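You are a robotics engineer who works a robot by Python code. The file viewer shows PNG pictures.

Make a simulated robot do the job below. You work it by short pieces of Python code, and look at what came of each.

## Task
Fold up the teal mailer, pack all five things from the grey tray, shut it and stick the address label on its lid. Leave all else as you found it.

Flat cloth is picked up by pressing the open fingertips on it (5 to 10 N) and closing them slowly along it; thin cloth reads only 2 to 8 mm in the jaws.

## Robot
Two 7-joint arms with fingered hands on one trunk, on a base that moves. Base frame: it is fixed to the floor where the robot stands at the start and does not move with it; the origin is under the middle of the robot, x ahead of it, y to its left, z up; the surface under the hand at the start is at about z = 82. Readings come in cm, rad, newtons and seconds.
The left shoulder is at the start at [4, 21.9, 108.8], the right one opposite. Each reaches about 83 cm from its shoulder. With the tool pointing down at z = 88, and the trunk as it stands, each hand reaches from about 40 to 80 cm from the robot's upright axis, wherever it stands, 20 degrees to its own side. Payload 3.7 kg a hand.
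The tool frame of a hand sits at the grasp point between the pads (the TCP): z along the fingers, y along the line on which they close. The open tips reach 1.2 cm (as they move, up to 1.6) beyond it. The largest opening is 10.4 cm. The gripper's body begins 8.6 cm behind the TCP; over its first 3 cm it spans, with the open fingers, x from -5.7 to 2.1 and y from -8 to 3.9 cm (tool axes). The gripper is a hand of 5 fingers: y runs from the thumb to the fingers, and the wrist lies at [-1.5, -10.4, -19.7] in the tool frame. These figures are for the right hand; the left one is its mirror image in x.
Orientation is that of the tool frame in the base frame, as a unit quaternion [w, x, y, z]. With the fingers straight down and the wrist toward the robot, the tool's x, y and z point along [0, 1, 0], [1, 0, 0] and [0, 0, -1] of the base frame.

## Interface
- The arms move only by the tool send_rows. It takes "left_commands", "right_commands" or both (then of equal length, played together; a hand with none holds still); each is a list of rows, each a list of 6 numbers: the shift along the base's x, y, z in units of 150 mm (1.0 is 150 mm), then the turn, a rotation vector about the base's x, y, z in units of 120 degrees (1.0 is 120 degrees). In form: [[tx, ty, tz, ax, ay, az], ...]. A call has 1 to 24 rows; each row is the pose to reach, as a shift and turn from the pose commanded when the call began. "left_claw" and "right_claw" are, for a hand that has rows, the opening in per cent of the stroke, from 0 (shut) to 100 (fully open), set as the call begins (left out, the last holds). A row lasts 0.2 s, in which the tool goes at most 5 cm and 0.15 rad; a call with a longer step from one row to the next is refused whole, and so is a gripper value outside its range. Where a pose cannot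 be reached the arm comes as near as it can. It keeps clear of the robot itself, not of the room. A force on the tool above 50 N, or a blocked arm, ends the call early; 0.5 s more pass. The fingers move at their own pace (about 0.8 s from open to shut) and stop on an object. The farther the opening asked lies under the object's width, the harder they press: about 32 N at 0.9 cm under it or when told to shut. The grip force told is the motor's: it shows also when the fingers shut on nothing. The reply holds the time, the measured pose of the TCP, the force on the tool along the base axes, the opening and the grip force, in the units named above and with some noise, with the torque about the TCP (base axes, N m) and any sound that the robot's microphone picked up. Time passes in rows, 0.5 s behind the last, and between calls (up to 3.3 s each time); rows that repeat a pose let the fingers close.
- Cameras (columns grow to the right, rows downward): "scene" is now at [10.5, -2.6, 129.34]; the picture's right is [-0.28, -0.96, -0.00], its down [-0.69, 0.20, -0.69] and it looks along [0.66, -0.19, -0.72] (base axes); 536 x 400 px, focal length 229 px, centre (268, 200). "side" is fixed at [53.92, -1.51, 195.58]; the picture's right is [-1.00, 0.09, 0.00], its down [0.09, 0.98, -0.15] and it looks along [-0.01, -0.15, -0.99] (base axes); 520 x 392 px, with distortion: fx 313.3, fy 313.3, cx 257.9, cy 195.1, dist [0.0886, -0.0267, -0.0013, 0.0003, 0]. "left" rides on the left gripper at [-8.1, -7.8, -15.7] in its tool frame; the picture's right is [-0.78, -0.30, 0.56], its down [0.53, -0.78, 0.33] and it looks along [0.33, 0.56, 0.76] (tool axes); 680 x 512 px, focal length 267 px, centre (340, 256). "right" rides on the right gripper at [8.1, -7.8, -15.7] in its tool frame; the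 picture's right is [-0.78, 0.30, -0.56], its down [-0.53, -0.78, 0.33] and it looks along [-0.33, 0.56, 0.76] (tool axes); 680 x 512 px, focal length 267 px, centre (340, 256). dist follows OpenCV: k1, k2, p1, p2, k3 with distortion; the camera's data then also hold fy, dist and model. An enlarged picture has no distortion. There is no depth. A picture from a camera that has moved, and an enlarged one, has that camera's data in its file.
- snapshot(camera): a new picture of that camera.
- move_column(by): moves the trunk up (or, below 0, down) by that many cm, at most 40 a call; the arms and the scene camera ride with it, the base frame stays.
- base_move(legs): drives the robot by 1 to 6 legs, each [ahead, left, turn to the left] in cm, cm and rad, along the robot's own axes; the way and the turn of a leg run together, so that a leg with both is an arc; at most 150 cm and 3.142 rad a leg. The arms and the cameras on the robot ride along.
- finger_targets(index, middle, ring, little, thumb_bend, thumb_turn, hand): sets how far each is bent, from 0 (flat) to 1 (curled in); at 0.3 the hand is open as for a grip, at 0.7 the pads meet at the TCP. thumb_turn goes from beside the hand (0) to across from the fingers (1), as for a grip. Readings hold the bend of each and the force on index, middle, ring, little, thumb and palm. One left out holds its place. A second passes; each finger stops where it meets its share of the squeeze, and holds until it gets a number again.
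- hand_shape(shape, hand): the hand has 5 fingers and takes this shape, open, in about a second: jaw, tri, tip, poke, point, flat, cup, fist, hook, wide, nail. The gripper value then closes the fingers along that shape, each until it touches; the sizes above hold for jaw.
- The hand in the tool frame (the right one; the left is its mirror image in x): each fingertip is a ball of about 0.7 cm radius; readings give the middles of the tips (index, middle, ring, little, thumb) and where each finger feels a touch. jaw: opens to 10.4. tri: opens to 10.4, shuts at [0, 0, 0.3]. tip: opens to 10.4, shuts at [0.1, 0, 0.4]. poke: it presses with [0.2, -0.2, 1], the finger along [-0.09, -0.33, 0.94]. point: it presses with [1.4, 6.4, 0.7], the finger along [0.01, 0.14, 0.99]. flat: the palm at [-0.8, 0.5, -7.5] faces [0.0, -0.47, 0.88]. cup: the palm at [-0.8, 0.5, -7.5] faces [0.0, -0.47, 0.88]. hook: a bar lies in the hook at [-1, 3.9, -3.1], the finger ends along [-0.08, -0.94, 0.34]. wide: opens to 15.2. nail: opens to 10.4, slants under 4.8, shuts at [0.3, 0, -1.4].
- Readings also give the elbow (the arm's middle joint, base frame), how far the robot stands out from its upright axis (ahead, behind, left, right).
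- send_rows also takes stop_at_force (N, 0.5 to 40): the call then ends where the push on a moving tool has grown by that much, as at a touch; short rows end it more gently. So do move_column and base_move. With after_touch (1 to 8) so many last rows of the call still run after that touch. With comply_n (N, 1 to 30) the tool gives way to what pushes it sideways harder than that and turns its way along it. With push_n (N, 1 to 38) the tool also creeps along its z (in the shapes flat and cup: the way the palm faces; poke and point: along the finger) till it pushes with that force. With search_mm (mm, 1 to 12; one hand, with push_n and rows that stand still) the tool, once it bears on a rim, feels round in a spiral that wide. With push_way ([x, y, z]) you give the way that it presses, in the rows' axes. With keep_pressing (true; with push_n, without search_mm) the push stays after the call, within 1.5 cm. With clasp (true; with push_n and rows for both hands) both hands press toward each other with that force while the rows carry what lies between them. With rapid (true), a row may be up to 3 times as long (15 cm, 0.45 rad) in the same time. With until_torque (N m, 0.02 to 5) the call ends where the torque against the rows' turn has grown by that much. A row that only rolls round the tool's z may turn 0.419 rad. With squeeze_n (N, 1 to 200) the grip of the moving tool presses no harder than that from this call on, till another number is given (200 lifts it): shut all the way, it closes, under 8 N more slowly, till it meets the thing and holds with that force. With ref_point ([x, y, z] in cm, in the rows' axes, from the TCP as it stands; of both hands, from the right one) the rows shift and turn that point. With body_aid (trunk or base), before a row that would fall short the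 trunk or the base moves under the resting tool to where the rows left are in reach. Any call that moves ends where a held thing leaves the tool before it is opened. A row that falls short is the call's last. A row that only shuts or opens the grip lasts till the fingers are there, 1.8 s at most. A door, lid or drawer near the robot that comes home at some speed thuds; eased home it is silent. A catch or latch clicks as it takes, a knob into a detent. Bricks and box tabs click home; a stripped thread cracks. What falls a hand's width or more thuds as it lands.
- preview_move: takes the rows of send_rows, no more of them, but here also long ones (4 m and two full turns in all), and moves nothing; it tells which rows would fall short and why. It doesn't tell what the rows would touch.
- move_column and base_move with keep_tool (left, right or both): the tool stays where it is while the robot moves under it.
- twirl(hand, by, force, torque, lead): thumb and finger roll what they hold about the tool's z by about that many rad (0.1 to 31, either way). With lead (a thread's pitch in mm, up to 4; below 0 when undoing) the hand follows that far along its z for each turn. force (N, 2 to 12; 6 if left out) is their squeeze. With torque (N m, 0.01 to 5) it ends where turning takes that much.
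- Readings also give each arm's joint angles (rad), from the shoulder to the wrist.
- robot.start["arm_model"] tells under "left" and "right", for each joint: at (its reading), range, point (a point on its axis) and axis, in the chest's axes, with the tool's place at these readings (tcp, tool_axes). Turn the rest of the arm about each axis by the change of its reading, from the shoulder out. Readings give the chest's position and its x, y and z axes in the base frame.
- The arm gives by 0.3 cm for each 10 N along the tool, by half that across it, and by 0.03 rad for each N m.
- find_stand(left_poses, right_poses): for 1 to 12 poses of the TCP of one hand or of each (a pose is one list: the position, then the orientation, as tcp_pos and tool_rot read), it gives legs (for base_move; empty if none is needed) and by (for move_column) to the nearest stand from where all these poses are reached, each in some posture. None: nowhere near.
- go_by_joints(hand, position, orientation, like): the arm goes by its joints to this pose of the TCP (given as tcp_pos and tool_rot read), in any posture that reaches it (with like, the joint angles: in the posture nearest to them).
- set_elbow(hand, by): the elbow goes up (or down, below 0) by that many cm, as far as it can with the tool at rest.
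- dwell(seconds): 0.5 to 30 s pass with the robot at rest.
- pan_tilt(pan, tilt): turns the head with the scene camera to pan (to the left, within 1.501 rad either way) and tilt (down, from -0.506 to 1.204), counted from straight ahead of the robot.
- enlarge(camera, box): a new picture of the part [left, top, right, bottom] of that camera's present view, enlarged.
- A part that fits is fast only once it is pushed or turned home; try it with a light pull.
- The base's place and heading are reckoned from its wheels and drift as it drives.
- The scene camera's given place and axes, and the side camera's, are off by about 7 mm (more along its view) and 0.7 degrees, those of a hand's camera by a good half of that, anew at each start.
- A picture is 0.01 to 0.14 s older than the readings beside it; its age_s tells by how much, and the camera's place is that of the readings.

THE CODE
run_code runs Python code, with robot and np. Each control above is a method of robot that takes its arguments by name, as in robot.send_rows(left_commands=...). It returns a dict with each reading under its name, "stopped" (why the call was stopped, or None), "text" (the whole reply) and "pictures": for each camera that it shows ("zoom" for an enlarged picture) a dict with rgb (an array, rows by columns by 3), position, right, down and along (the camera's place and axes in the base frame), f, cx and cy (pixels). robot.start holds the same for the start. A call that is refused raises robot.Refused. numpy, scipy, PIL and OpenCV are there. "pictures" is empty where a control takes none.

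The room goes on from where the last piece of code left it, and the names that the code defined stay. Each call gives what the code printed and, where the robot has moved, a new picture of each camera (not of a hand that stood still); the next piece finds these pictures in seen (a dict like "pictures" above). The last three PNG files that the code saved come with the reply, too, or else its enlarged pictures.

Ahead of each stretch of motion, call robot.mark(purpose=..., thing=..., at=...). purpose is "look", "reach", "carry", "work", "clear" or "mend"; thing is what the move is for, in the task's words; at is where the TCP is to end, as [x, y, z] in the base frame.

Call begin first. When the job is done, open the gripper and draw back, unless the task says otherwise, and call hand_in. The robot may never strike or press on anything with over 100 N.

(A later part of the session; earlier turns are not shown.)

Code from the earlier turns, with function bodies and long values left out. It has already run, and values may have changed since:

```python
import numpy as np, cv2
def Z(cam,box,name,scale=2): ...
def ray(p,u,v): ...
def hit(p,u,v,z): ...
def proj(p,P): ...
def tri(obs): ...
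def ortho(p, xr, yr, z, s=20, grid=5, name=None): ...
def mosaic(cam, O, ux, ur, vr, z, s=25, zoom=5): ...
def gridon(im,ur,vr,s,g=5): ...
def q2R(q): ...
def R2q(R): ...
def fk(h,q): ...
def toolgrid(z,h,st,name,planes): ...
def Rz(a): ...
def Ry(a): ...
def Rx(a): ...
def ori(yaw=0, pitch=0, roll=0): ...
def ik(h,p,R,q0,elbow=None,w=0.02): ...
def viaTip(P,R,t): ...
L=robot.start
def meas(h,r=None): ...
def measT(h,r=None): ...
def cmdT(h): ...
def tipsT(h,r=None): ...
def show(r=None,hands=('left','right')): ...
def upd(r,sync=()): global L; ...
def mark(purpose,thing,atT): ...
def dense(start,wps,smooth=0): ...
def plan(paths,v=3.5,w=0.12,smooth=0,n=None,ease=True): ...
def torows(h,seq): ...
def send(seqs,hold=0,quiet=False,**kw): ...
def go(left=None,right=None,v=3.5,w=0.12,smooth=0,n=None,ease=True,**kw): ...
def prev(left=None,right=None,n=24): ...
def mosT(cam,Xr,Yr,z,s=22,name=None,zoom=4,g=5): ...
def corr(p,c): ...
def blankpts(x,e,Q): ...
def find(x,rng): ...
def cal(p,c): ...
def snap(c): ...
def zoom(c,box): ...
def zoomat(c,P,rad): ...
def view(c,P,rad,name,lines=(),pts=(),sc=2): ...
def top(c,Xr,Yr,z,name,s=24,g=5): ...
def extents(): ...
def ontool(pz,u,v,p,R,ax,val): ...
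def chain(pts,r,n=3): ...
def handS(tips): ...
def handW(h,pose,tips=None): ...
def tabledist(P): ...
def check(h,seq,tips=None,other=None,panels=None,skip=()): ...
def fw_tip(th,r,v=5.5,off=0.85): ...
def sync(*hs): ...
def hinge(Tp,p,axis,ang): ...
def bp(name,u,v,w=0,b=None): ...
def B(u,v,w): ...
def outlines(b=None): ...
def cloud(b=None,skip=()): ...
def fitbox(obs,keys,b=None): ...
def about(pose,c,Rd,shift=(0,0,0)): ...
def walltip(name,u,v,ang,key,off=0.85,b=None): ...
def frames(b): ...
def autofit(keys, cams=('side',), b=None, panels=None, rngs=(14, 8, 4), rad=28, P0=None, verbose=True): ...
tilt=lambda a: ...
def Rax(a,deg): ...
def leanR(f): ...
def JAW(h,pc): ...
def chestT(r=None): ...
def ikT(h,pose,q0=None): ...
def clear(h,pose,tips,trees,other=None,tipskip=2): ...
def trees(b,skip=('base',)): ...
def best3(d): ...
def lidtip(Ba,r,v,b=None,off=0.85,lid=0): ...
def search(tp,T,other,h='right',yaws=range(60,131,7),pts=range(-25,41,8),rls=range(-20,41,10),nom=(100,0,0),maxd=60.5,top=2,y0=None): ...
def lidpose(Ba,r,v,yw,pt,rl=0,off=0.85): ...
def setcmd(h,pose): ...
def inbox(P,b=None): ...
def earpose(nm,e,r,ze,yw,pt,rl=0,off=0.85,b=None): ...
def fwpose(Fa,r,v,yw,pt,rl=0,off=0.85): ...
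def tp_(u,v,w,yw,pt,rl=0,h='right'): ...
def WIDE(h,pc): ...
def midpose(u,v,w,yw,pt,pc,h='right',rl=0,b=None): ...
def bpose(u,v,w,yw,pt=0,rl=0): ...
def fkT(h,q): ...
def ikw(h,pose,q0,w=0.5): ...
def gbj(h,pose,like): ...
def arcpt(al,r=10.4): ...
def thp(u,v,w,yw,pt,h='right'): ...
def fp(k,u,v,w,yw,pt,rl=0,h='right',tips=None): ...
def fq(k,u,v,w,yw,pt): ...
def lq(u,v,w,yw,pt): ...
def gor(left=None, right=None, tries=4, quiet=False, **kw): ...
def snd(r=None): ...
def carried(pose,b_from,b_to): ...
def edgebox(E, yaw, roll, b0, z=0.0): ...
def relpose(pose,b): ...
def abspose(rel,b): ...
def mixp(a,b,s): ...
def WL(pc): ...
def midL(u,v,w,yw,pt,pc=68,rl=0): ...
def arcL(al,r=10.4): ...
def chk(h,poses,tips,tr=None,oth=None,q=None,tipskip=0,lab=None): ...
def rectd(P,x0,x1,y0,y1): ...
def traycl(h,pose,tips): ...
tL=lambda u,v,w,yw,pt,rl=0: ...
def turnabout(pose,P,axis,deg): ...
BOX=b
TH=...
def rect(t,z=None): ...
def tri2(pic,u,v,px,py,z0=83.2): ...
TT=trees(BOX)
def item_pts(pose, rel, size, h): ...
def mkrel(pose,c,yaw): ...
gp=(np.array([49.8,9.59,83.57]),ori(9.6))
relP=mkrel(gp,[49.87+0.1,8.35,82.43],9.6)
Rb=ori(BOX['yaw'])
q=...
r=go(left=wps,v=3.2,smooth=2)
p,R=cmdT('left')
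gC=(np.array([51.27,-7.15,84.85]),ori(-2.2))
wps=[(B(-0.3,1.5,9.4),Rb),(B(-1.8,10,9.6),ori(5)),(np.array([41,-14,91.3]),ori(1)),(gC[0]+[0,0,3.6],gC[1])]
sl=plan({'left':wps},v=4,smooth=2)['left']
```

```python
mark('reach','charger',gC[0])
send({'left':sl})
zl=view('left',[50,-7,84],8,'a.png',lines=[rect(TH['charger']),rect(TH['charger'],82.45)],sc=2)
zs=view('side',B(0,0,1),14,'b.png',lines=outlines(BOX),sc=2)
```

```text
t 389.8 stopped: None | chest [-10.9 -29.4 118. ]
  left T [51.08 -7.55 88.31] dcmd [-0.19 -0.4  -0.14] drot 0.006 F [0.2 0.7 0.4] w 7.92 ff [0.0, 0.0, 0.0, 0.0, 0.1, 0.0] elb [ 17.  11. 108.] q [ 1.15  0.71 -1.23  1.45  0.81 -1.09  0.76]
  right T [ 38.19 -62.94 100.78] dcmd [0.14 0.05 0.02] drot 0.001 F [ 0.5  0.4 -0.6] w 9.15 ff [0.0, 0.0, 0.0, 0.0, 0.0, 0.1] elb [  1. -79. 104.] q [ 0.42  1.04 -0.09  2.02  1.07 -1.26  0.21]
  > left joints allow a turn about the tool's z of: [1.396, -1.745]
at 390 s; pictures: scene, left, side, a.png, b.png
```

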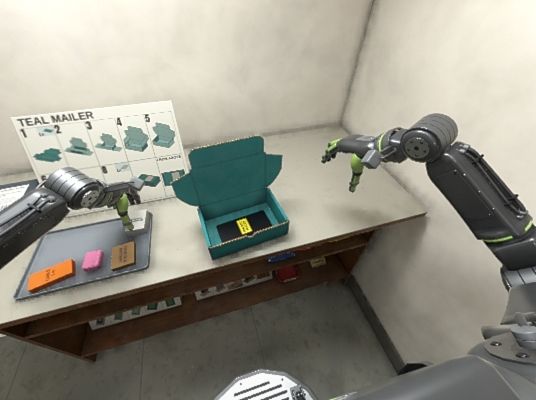

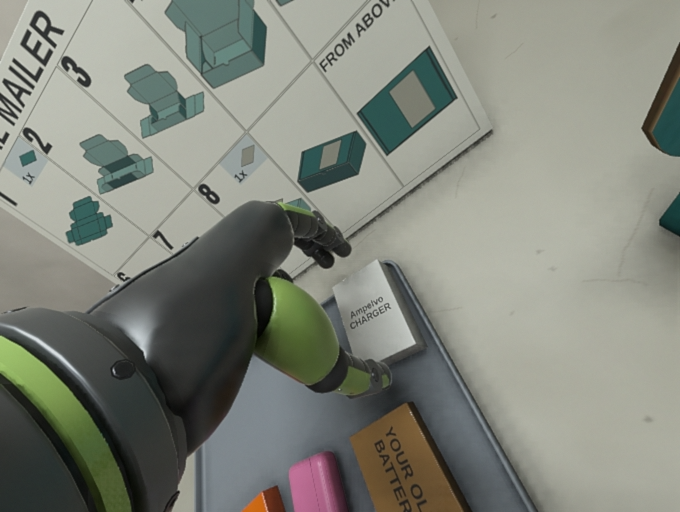

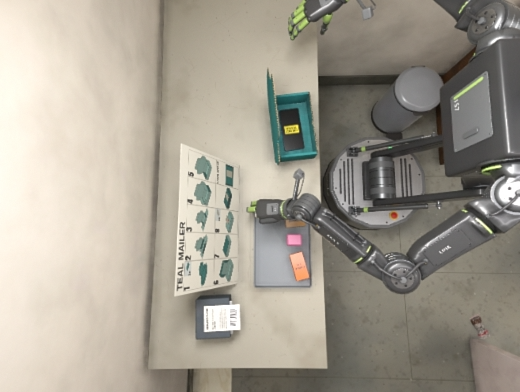

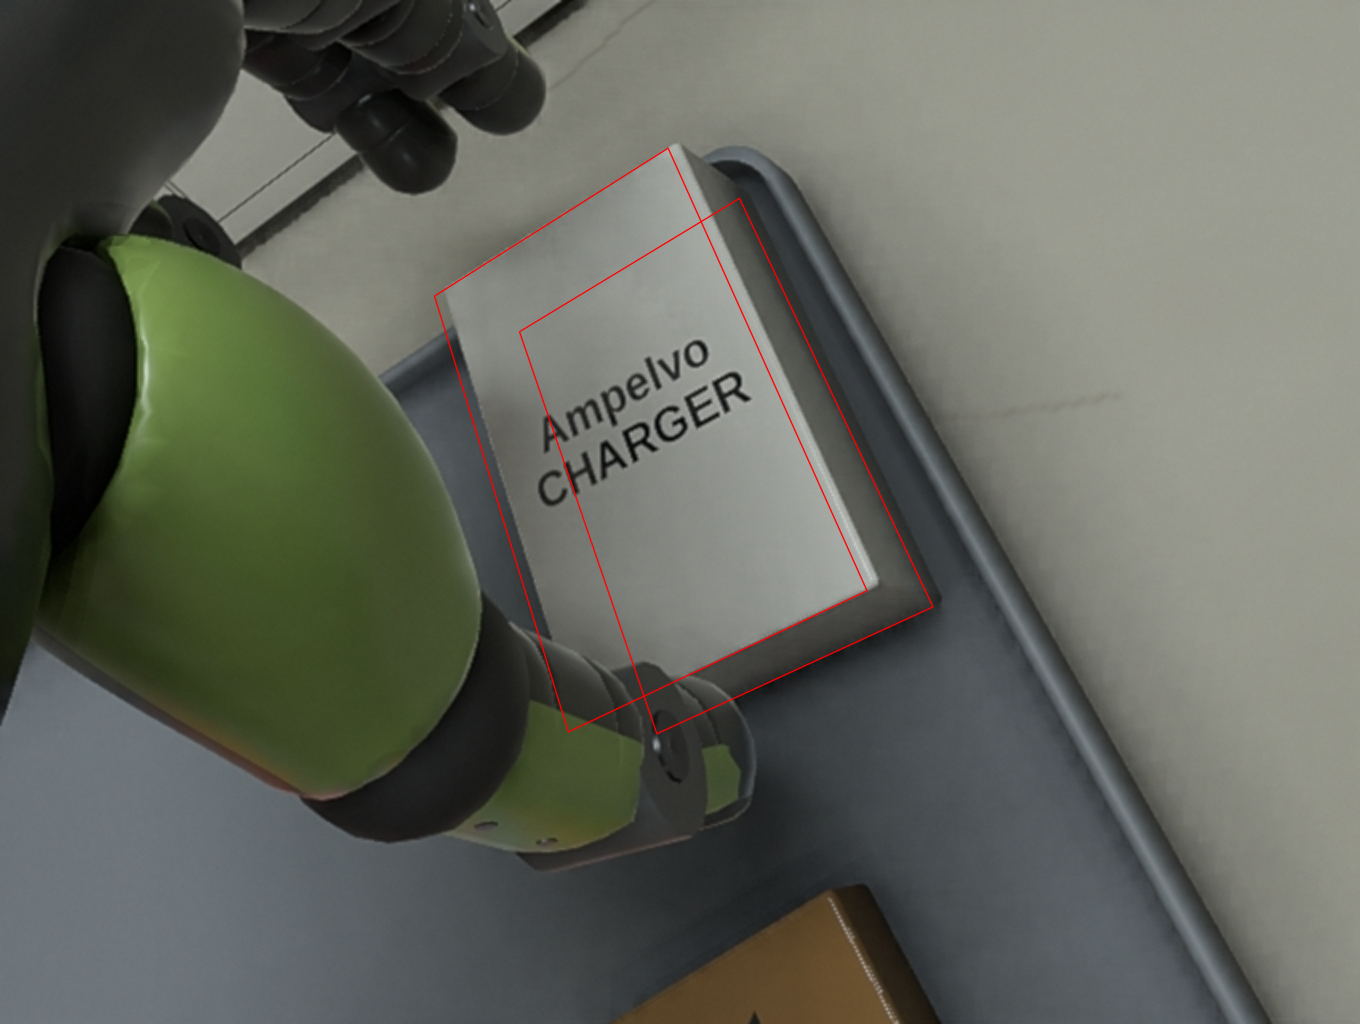

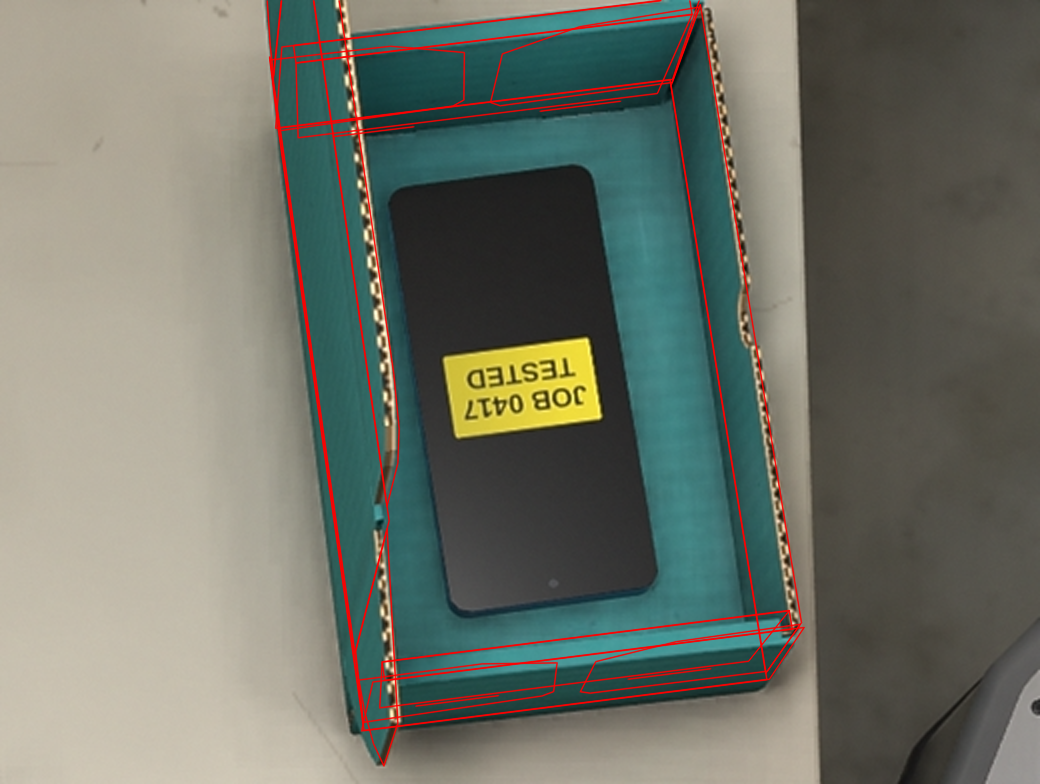

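```python
BOX['Y']=-37.25
print(inbox(hit(zs,523,388,83.2)).round(2), [inbox(hit(zs,*a,82.4)).round(2) for a in [(480,121),(668,103)]], inbox(hit(zs,600,644,88.7)).round(2))
gC=(np.array([51.3,-7.25,84.9]),ori(-2.2))
r=go(left=[(gC[0]+[0,0,2.8],gC[1]),gC],n=5,left_claw=92,stop_at_force=5)
print(tipsT('left').round(2))
if not r['stopped']:
    send({'left':[gC]*6},left_claw=0,squeeze_n=14)
```

```text
[-0.09 -0.33  0.98] [array([ -0.13, -10.77,   0.18]), array([ -6.96, -10.58,   0.18])] [-0.47 10.73  6.48]
t 391.7 stopped: None | chest [-10.8 -29.5 117.8]
  left T [51.05 -7.52 84.89] dcmd [-0.25 -0.27 -0.01] drot 0.004 F [-0.2 -0.1  0.2] w 9.58 ff [0.0, 0.0, 0.1, 0.1, 0.0, 0.0] elb [ 16.  11. 107.] q [ 1.11  0.69 -1.26  1.41  0.78 -1.02  0.78]
  right T [ 38.2  -62.94 100.79] dcmd [0.15 0.05 0.03] drot 0.000 F [-0.2  0.3  0. ] w 9.15 ff [0.1, 0.1, 0.0, 0.0, 0.1, 0.1] elb [  1. -79. 104.] q [ 0.42  1.04 -0.09  2.02  1.07 -1.26  0.21]
  > left joints allow a turn about the tool's z of: [1.396, -1.745]
[[56.53 -8.71 84.48]
 [56.59 -6.86 84.44]
 [50.4  -5.02 90.4 ]
 [50.36 -3.81 91.07]
 [45.43 -7.31 84.64]]
t 394.2 stopped: None | chest [-10.8 -29.5 117.8]
  left T [51.04 -7.5  84.89] dcmd [-0.26 -0.25 -0.01] drot 0.006 F [-0.4 -0.2  0.7] w 7.11 ff [6.3, 6.4, 0.0, 0.0, 12.8, 0.1] elb [ 16.  11. 107.] q [ 1.11  0.69 -1.26  1.41  0.78 -1.02  0.78]
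  right T [ 38.11 -63.08 100.8 ] dcmd [ 0.06 -0.09  0.04] drot 0.000 F [0.8 0.3 0.2] w 9.15 ff [0.0, 0.0, 0.0, 0.0, 0.0, 0.1] elb [  1. -79. 104.] q [ 0.42  1.04 -0.09  2.02  1.07 -1.26  0.21]
  > left_touch: [[-0.86, 3.82, 0.4], [0.89, 3.75, 0.36], -, -, [-0.1, -3.69, 0.31]]
  > left joints allow a turn about the tool's z of: [1.396, -1.745]
at 394 s; pictures: scene, left, side
```

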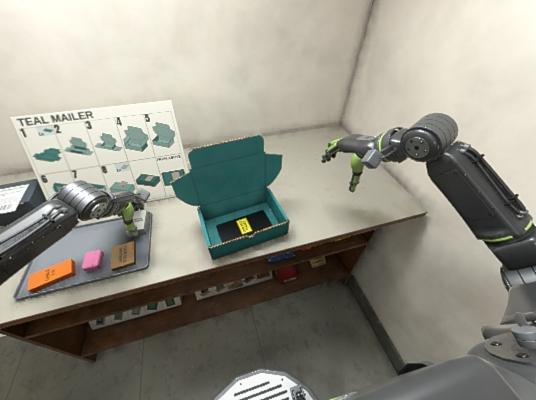

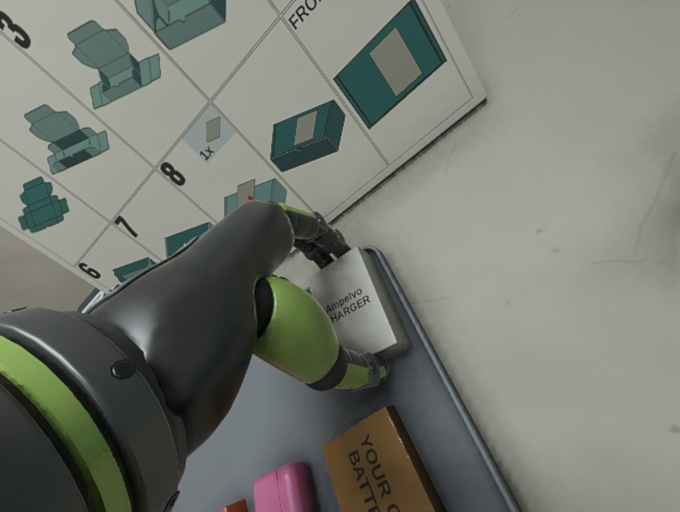

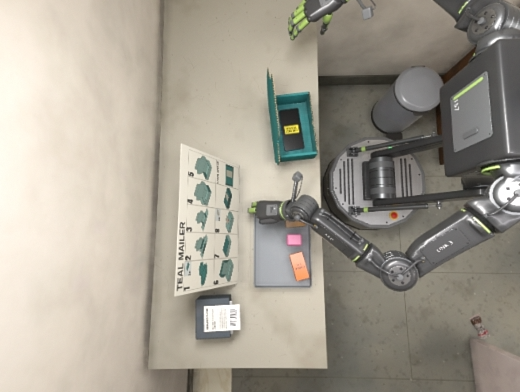

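```python
BOX['Y']=-37.35; TT=trees(BOX)
relC=mkrel(measT('left'),[51.1,-7.3,82.45],-2.2)
p,R=cmdT('left')
wps=[(p+[-0.8,0,3.2],R),(np.array([41.5,-13,92.3]),ori(2)),(B(-1.6,11,10.5),ori(6)),(B(-0.3,-4.6,10.0),Rb),(B(0,-4.85,4.3),Rb)]
sl=plan({'left':wps},v=3.6,smooth=2)['left']; q=None; ok=True
for a in sl:
    q,e,pts,mg=ikT('left',a,q); c=clear('left',a,None,TT,handW('right',measT('right')),0); P=item_pts(a,relC,(7.5,5),2.75); ic=min(t.query(P)[0].min() for t in TT.values())
    print(a[0].round(1),best3(c),'item %.1f'%ic,'mg %.2f'%mg); ok&=min(c.values())>0.6 and ic>0.8 and mg>0.15
if ok:
    mark('carry','charger',B(0,-4.85,3.55))
    r=send({'left':sl})
    if not r['stopped'] and L['left_width']>6: go(left=[(B(0,-4.85,3.1),Rb)],v=0.35,ease=False,stop_at_force=3)
```

```text
[50.8 -7.3 86.7] table 3.5, dL 5.9, lid 9.9 item 13.6 mg 0.95
[48.6 -8.5 89. ] table 5.7, dL 7.7, tuck 10.2 item 11.5 mg 0.88
[ 45.9 -10.2  90.3] table 7.0, dL 8.3, tuck 10.7 item 9.3 mg 0.80
[ 43.1 -12.   91.5] dL 6.7, table 8.2, tuck 11.9 item 7.3 mg 0.67
[ 41.2 -14.6  92.3] dL 4.8, table 9.0, tL 9.9 item 5.1 mg 0.60
[ 40.4 -18.   92.4] dL 2.3, tL 6.9, sL 6.9 item 3.5 mg 0.60
[ 39.7 -21.4  92.5] dL 1.9, tL 4.3, sL 4.3 item 2.7 mg 0.61
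[ 39.  -24.8  92.6] dL 2.7, tL 2.8, sL 2.8 item 1.5 mg 0.58
[ 39.  -28.3  92.6] tL 2.8, iL 2.8, sL 3.0 item 1.5 mg 0.57
[ 39.7 -31.7  92.5] lid 2.8, F 3.4, dL 4.2 item 2.4 mg 0.57
[ 40.4 -35.1  92.4] lid 2.5, F 3.4, tuck 4.5 item 3.0 mg 0.51
[ 41.2 -38.5  92.2] lid 2.2, F 3.5, tuck 4.2 item 3.2 mg 0.40
[ 41.9 -41.6  91.4] lid 1.9, F 3.0, B 3.8 item 3.3 mg 0.29
[ 42.2 -42.1  88. ] F 1.5, lid 1.8, B 2.2 item 3.4 mg 0.27
[ 42.3 -42.2  86.4] F 1.2, lid 1.7, B 1.9 item 3.5 mg 0.26
t 398.0 stopped: None | chest [-10.8 -29.6 118. ]
  left T [ 42.11 -42.31  86.48] dcmd [-0.18 -0.15  0.05] drot 0.010 F [ 0.7 -0.1 -1.5] w 7.08 ff [6.3, 6.4, 0.0, 0.1, 12.7, 0.0] elb [ 22. -14. 108.] q [ 1.24 -0.14 -1.52  1.18  0.58 -1.48  1.51]
  right T [ 38.09 -63.24 100.79] dcmd [ 0.03 -0.25  0.03] drot 0.003 F [-0.3  0.5  0.1] w 9.15 ff [0.0, 0.0, 0.0, 0.0, 0.0, 0.0] elb [  1. -79. 104.] q [ 0.42  1.04 -0.1   2.02  1.07 -1.26  0.21]
  > left_touch: [[-0.91, 3.77, 0.42], [0.87, 3.76, 0.4], -, -, [-0.05, -3.76, 0.27]]
  > left joints allow a turn about the tool's z of: [1.92, -0.524]
t 399.5 stopped: stopped in row 4 (left hand): the force on the tool changed by as much as was asked; the commanded pose now lies on the row's line, as far along as the tool got | chest [-10.8 -29.6 118. ]
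  left T [ 42.07 -42.38  85.65] dcmd [0. 0. 0.] drot 0.000 F [-0.5 -0.3  0.3] w 7.08 ff [6.3, 6.4, 0.0, 0.1, 12.9, 0.1] elb [ 22. -15. 108.] q [ 1.23 -0.15 -1.53  1.16  0.57 -1.47  1.51]
  right T [ 38.08 -63.24 100.8 ] dcmd [ 0.02 -0.25  0.04] drot 0.003 F [-0.3  0.2  0.3] w 9.15 ff [0.1, 0.0, 0.0, 0.0, 0.0, 0.0] elb [  1. -79. 104.] q [ 0.42  1.04 -0.1   2.02  1.07 -1.26  0.21]
  > left_touch: [[-0.96, 3.83, 0.49], [0.85, 3.79, 0.41], -, -, [-0.18, -3.67, 0.28]]
  > left joints allow a turn about the tool's z of: [1.92, -0.524]
  > stopped in row 4 (left hand): the force on the tool changed by as much as was asked; the commanded pose now lies on the row's line, as far along as the tool got
at 400 s; pictures: scene, left, side
```

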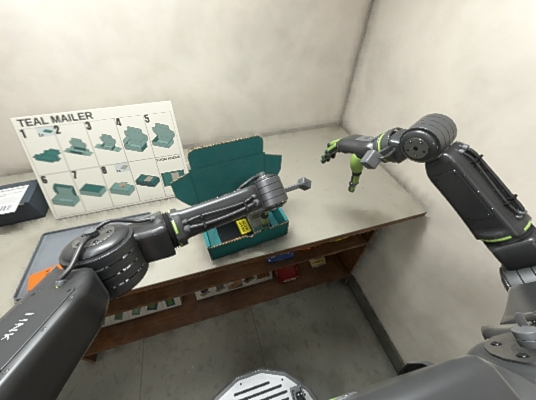

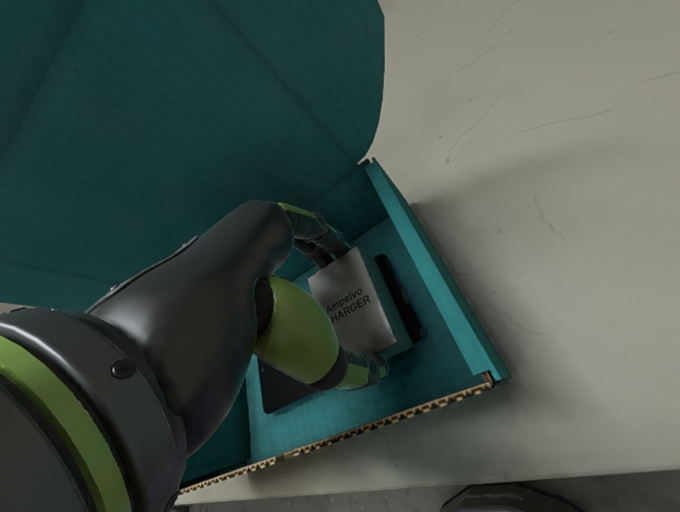

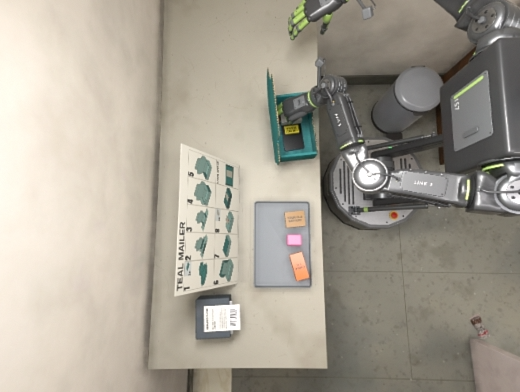

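```python
zt=top('side',(33,47),(-11,20),84.0,'a.png',s=36,g=1)
q=np.array([1.11,0.69,-1.26,1.41,0.78,-1.02,0.78])
for yw in (-84,96):
    qq=q
    for y in np.linspace(0,yw,8): qq,e,pts,mg=ikT('left',(np.array([40.8,-4.3,84]),ori(y)),qq)
    print(yw,e,mg,qq.round(2),pts[3].round(0))
```

```text
-84 0.0004365957903227242 0.7404842527427784 [ 0.98  0.81 -1.03  1.24  1.78 -1.27 -1.24] [ 13.  14. 106.]
96 0.0034660534252054357 0.31277037608954905 [ 1.53  0.46 -1.99  1.36  1.3  -1.69  2.63] [ 22.   5. 116.]
at 400 s; pictures: a.png
```

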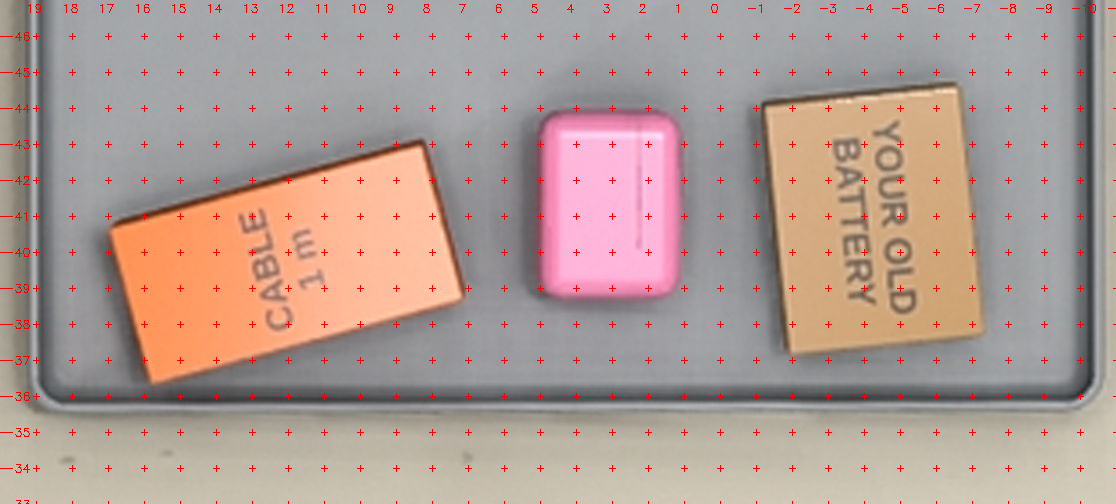

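```python
TH['cable'].update(c=(39.68,12.03),s=(4.42,9.0),yaw=15.5); TH['earbud'].update(c=(41.33,3.03),s=(5.2,3.95),yaw=0); TH['battery'].update(c=(40.9,-4.29),s=(6.93,5.44),yaw=5.5)
def tpose(name,dx,dy,z,dyaw=0):
    t=TH[name]; return (np.array([*t['c'],z])+Rz(t['yaw'])@[dx,dy,0],ori(t['yaw']+dyaw))
gK=tpose('cable',0.2,-1.4,83.85)
p,R=cmdT('left')
mark('clear','charger',p+[0,0,6])
send({'left':[(p,R)]*2},left_claw=79,quiet=True); show(hands=('left',))
wps=[(B(-0.3,-4.8,9.3),Rb),(B(-1.8,10,9.7),ori(8)),(np.array([39.5,-5,90.5]),ori(12)),(gK[0]+[0,0,3.6],gK[1])]
sl=plan({'left':wps},v=4.3,smooth=2)['left']
cl=[min(clear('left',a,None,TT,None,0).values()) for a in sl]; print(np.round(cl,1))
if min(cl)>0.6 and max(L['left_finger forces'])<1:
    mark('reach','cable',gK[0]); send({'left':sl})
    zl=view('left',[40,11,84],7,'a.png',lines=[rect(TH['cable'])],sc=2)
    zs=view('side',B(0,0,1),14,'b.png',sc=2)
```

```text
t 401.0 stopped: None | chest [-10.8 -29.6 118. ]
  left T [ 41.95 -42.44  85.67] dcmd [-0.12 -0.06  0.02] drot 0.003 F [-0.3 -0.5 -0.2] w 8.26 ff [0.0, 0.0, 0.0, 0.1, 0.1, 0.0] elb [ 23. -14. 108.] q [ 1.23 -0.15 -1.53  1.17  0.57 -1.47  1.51]
  > left joints allow a turn about the tool's z of: [1.92, -0.524]
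[0.8 1.9 2.4 2.3 2.1 2.1 3.  5.1 7.6 7.4 6.9 6.1 5.3 4.5 4.2]
t 405.1 stopped: None | chest [-10.9 -29.2 118.2]
  left T [40.34 10.92 87.41] dcmd [ 0.09  0.19 -0.04] drot 0.003 F [ 0.9  0.6 -0.5] w 8.26 ff [0.0, 0.0, 0.0, 0.1, 0.0, 0.0] elb [  4.  22. 114.] q [ 1.18  1.26 -1.45  1.77  0.85 -0.94  1.04]
  right T [ 38.03 -62.95 100.86] dcmd [-0.02  0.04  0.1 ] drot 0.000 F [ 0.3 -0.5  0.7] w 9.15 ff [0.1, 0.1, 0.0, 0.0, 0.0, 0.1] elb [  1. -79. 104.] q [ 0.42  1.04 -0.09  2.02  1.07 -1.25  0.21]
  > left joints allow a turn about the tool's z of: [2.443, -2.967]
at 405 s; pictures: scene, left, side, a.png, b.png
```

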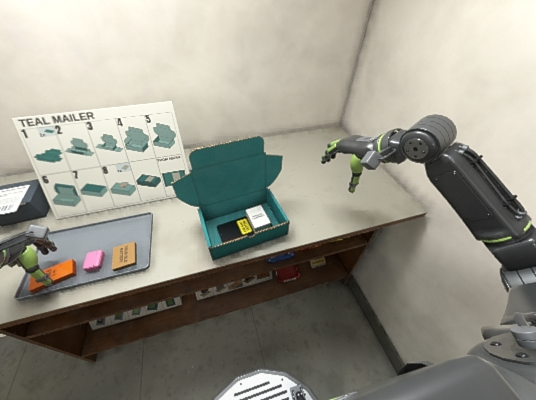

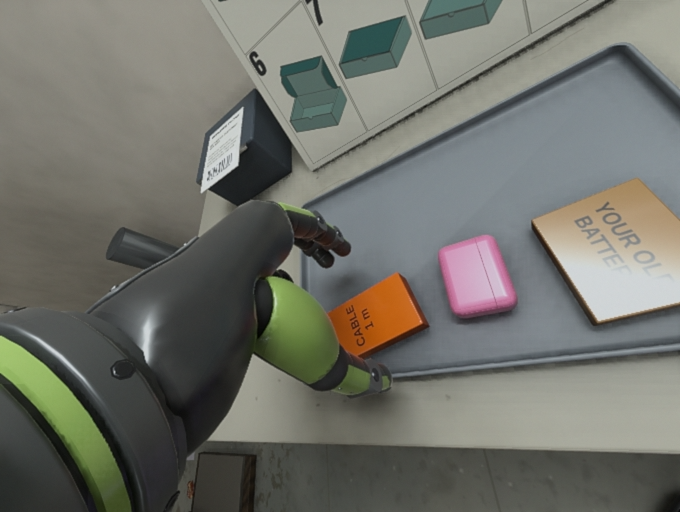

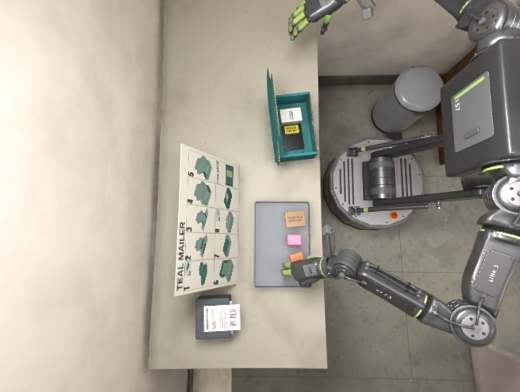

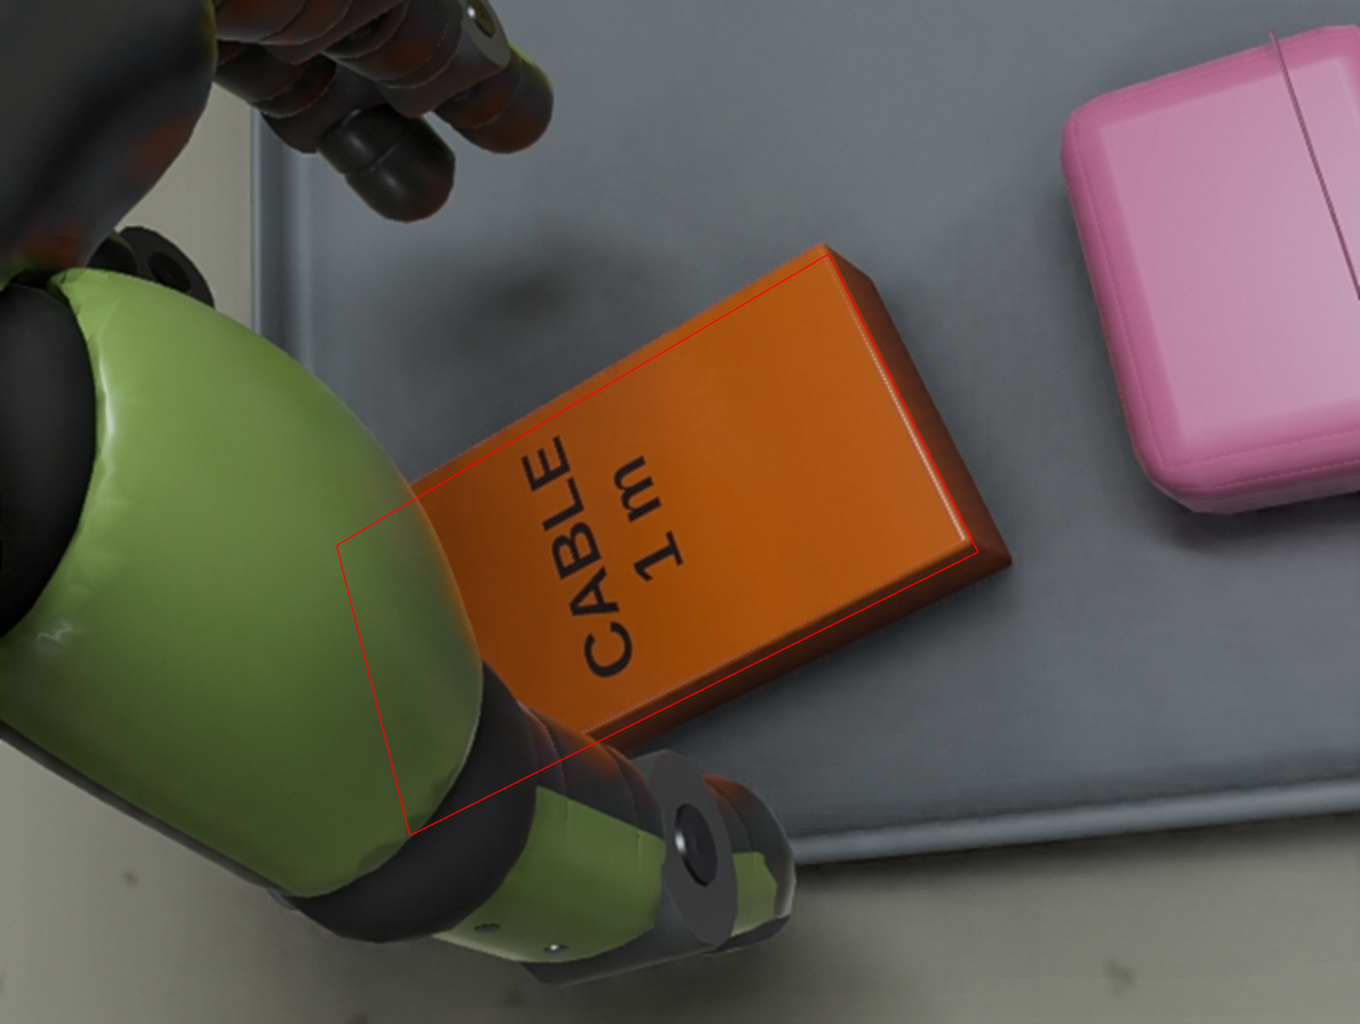

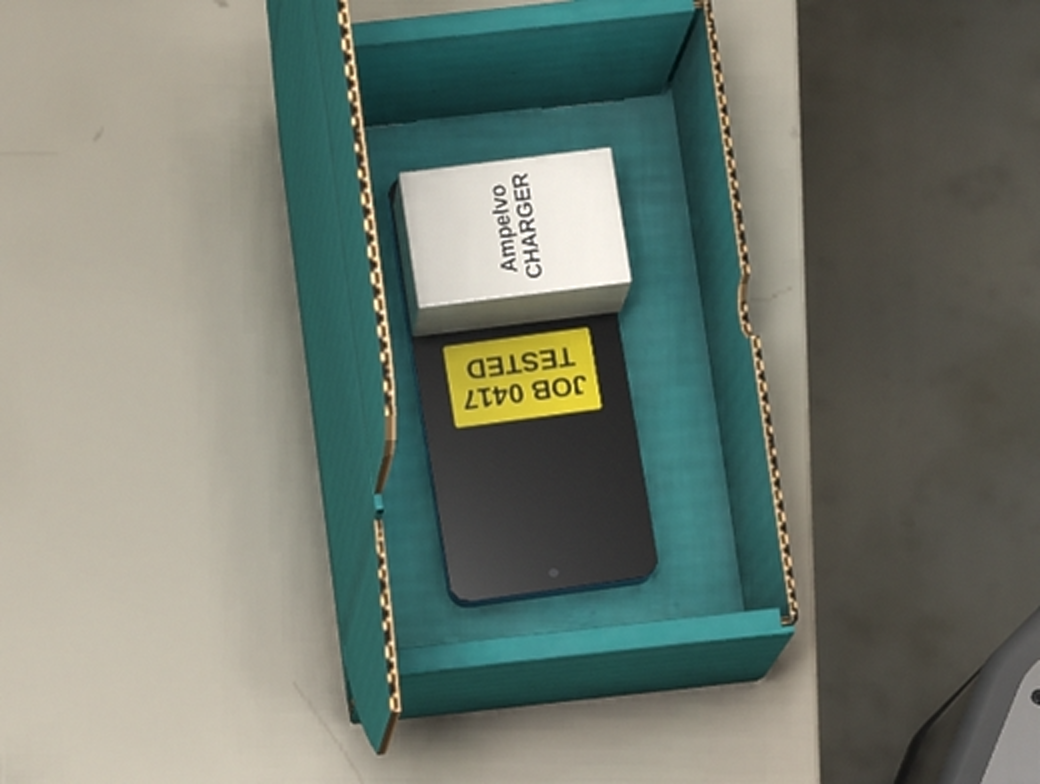

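```python
CHG=inbox(hit(zs,516,228,85.95)); print(CHG.round(2))
gK=tpose('cable',0.35,-1.55,83.95)
r=go(left=[(gK[0]+[0,0,2.6],gK[1]),gK],n=5,left_claw=54,stop_at_force=4,quiet=True); show(hands=('left',))
print(tipsT('left').round(2))
if not r['stopped']:
    send({'left':[(gK[0]+[-0.15,0,0],gK[1])]*6},left_claw=0,squeeze_n=10,quiet=True); show(hands=('left',))
```

```text
[-0.19 -4.68  3.73]
t 406.9 stopped: None | chest [-10.9 -29.2 118.2]
  left T [40.51 10.68 83.99] dcmd [0.08 0.05 0.04] drot 0.004 F [-0.5 -0.1 -0.1] w 5.5 ff [0.0, 0.0, 0.1, 0.1, 0.0, 0.0] elb [  5.  21. 113.] q [ 1.11  1.23 -1.47  1.72  0.77 -0.88  1.09]
  > left joints allow a turn about the tool's z of: [0.524, -2.618]
[[44.12 10.69 83.58]
 [43.68 12.5  83.63]
 [39.12 12.89 89.49]
 [38.75 13.91 90.13]
 [37.21  9.72 83.71]]
t 408.6 stopped: None | chest [-10.9 -29.2 118.2]
  left T [40.38 10.71 84.  ] dcmd [0.09 0.08 0.05] drot 0.004 F [-0.9  0.   0.1] w 4.05 ff [4.7, 4.6, 0.1, 0.1, 9.3, 0.0] elb [  5.  22. 113.] q [ 1.11  1.23 -1.47  1.72  0.77 -0.88  1.09]
  > left_touch: [[-0.81, 2.26, 0.35], [0.88, 2.19, 0.39], -, -, [0.04, -2.34, 0.3]]
  > left joints allow a turn about the tool's z of: [0.524, -2.793]
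at 409 s; pictures: scene, left, side
```

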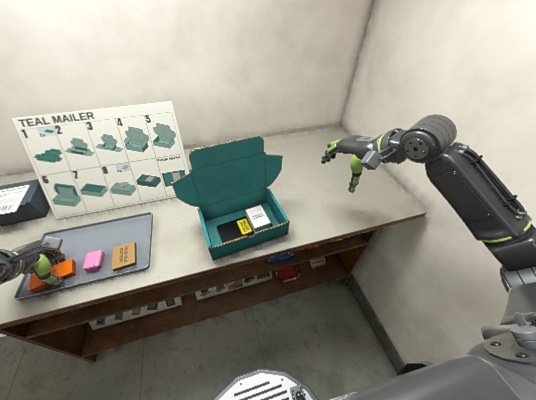

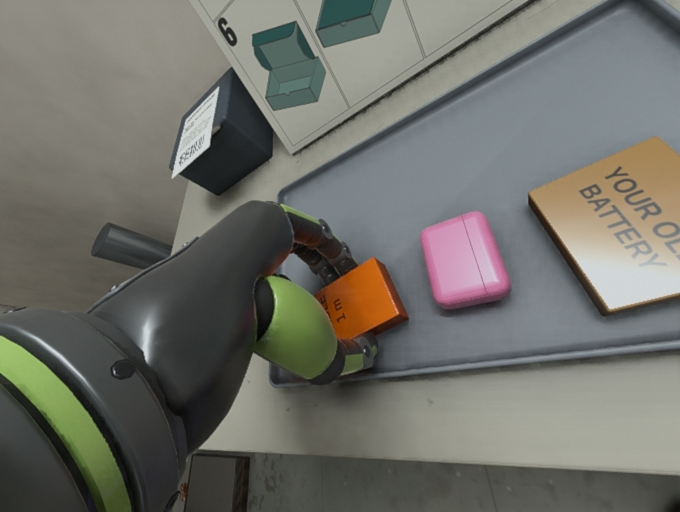

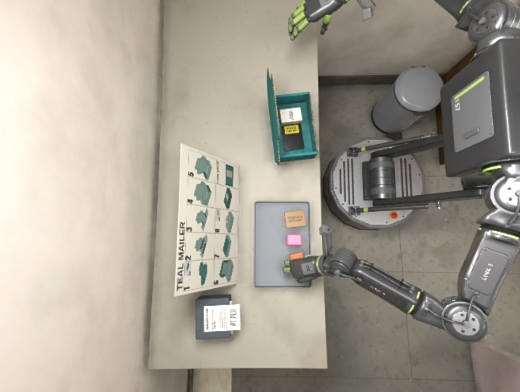

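```python
def carry(name,wps,rel,size,h,final,v=3.8):
    sl=plan({'left':wps},v=v,smooth=2)['left']; q=None; ok=True; o=handW('right',measT('right')); out=[]
    for a in sl:
        q,e,pts,mg=ikT('left',a,q); c=clear('left',a,None,TT,o,0); P=item_pts(a,rel,size,h); ic=min(t.query(P)[0].min() for t in TT.values())
        out.append((round(float(min(c.values())),1),round(float(ic),1),round(float(mg),2))); ok&=min(c.values())>0.6 and ic>0.8 and mg>0.15
    print(out)
    if not ok: print('NOT RUN'); return
    mark('carry',name,final[0]); r=send({'left':sl},quiet=True); show(hands=('left',))
    if not r['stopped'] and max(L['left_finger forces'])>3:
        go(left=[(final[0]-[0,0,0.5],final[1])],v=0.35,ease=False,stop_at_force=3,quiet=True); show(hands=('left',))
relK=mkrel(measT('left'),[39.68+0.25,12.1,82.45],15.5)
p,R=cmdT('left')
wps=[(p+[0,-0.5,3.6],R),(np.array([40,-10,91.0]),ori(11)),(B(-1,13,9.6),Rb),(B(0,1.9,9.3),Rb),(B(0,1.75,3.4),Rb)]
carry('cable',wps,relK,(4.42,9),1.7,(B(0,1.75,2.62),Rb))
```

```text
[(2.6, 30.2, 0.76), (4.7, 27.1, 0.69), (5.3, 23.6, 0.63), (5.9, 20.1, 0.59), (6.5, 16.6, 0.57), (7.1, 13.2, 0.55), (7.7, 10.0, 0.55), (6.7, 7.4, 0.56), (4.0, 5.7, 0.58), (3.3, 2.5, 0.58), (1.9, 1.5, 0.57), (1.9, 1.4, 0.57), (2.7, 1.3, 0.57), (2.4, 2.5, 0.49), (2.3, 2.9, 0.47), (2.2, 2.9, 0.46)]
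t 413.0 stopped: None | chest [-10.9 -29.5 118.1]
  left T [ 41.33 -35.53  85.41] dcmd [-0.08  0.09 -0.12] drot 0.003 F [ 0.4  0.5 -0.7] w 3.92 ff [4.6, 4.8, 0.0, 0.0, 9.3, 0.0] elb [ 23.  -7. 107.] q [ 1.22  0.08 -1.53  1.44  0.57 -1.49  1.54]
  > left_touch: [[-0.82, 2.24, 0.43], [0.79, 2.18, 0.33], -, -, [0.08, -2.28, 0.24]]
  > left joints allow a turn about the tool's z of: [2.269, -1.222]
t 414.5 stopped: stopped in row 4 (left hand): the force on the tool changed by as much as was asked; the commanded pose now lies on the row's line, as far along as the tool got | chest [-10.8 -29.6 118. ]
  left T [ 41.35 -35.6   84.64] dcmd [0. 0. 0.] drot 0.000 F [-0.3 -0.5  1.3] w 3.96 ff [4.7, 4.8, 0.0, 0.1, 9.8, 0.1] elb [ 23.  -7. 107.] q [ 1.22  0.08 -1.56  1.43  0.58 -1.47  1.56]
  > left_touch: [[-0.88, 2.2, 0.44], [0.94, 2.24, 0.27], -, -, [-0.03, -2.36, 0.25]]
  > left joints allow a turn about the tool's z of: [2.269, -1.047]
  > stopped in row 4 (left hand): the force on the tool changed by as much as was asked; the commanded pose now lies on the row's line, as far along as the tool got
at 415 s; pictures: scene, left, side
```

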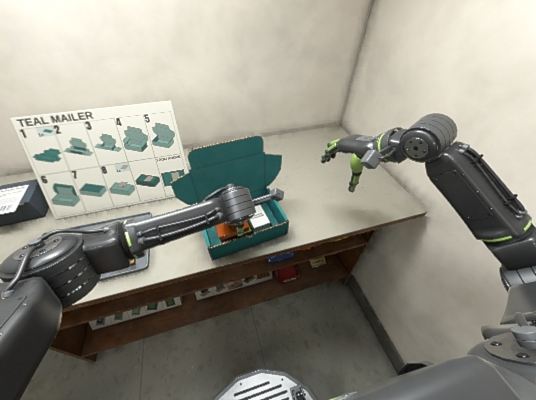

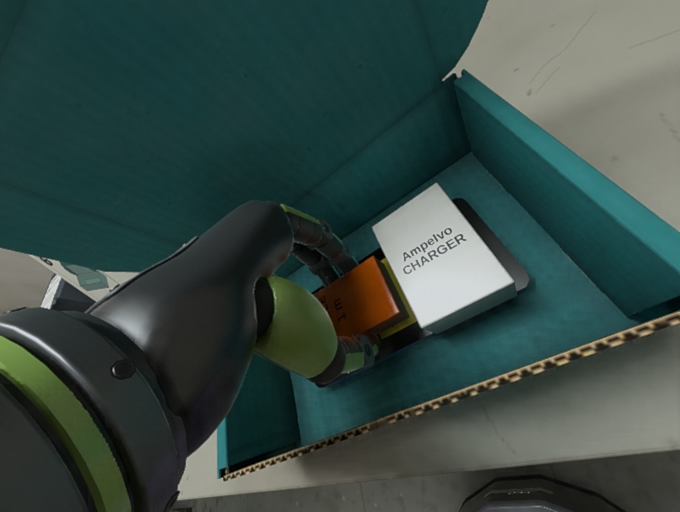

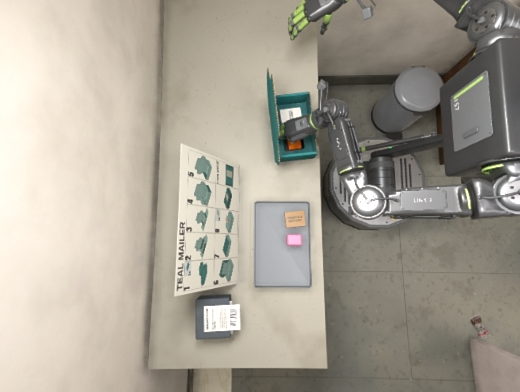

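```python
gE=tpose('earbud',0.05,0,83.85)
p,R=cmdT('left')
mark('clear','cable',p+[0,0,7])
send({'left':[(p,R)]*2},left_claw=65,quiet=True); show(hands=('left',))
wps=[(B(-0.3,1.9,9.3),Rb),(B(-1.5,12,9.7),ori(6)),(np.array([40.8,-6,90]),ori(2)),(gE[0]+[0,0,3.6],gE[1]),(gE[0]+[0,0,2.0],gE[1])]
sl=plan({'left':wps},v=4.3,smooth=2)['left']
cl=[min(clear('left',a,None,TT,None,0).values()) for a in sl]; print(np.round(cl,1))
if min(cl)>0.6 and max(L['left_finger forces'])<1:
    mark('reach','earbud case',gE[0]); send({'left':sl},quiet=True); show(hands=('left',))
    print(tipsT('left').round(2))
    zl=view('left',[41,3,84],7,'a.png',lines=[rect(TH['earbud'],84.0)],sc=2)
    zs=view('side',B(0,0,1),14,'b.png',sc=2)
```

```text
t 416.0 stopped: None | chest [-10.8 -29.6 118. ]
  left T [ 41.46 -35.6   84.54] dcmd [ 0.11  0.   -0.1 ] drot 0.003 F [-0.5 -0.1 -0.3] w 6.84 ff [0.1, 0.0, 0.1, 0.0, 0.0, 0.1] elb [ 23.  -7. 107.] q [ 1.22  0.08 -1.56  1.43  0.58 -1.47  1.56]
  > left joints allow a turn about the tool's z of: [2.269, -1.047]
[1.1 2.1 2.6 1.9 2.7 3.1 5.8 7.  6.5 5.5 4.1 2.5]
t 419.6 stopped: None | chest [-10.9 -29.2 117.9]
  left T [41.48  2.97 85.86] dcmd [ 0.1  -0.06  0.01] drot 0.007 F [-0.5  0.4  0.7] w 6.84 ff [0.1, 0.0, 0.0, 0.1, 0.1, 0.1] elb [  7.  21. 112.] q [ 1.18  1.15 -1.48  1.79  0.85 -0.88  0.9 ]
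  > left joints allow a turn about the tool's z of: [2.967, -2.618]
[[45.55  2.03 85.45]
 [45.61  3.86 85.43]
 [40.76  5.58 91.37]
 [40.56  6.65 92.05]
 [37.3   2.92 85.54]]
at 420 s; pictures: scene, left, side, a.png, b.png
```

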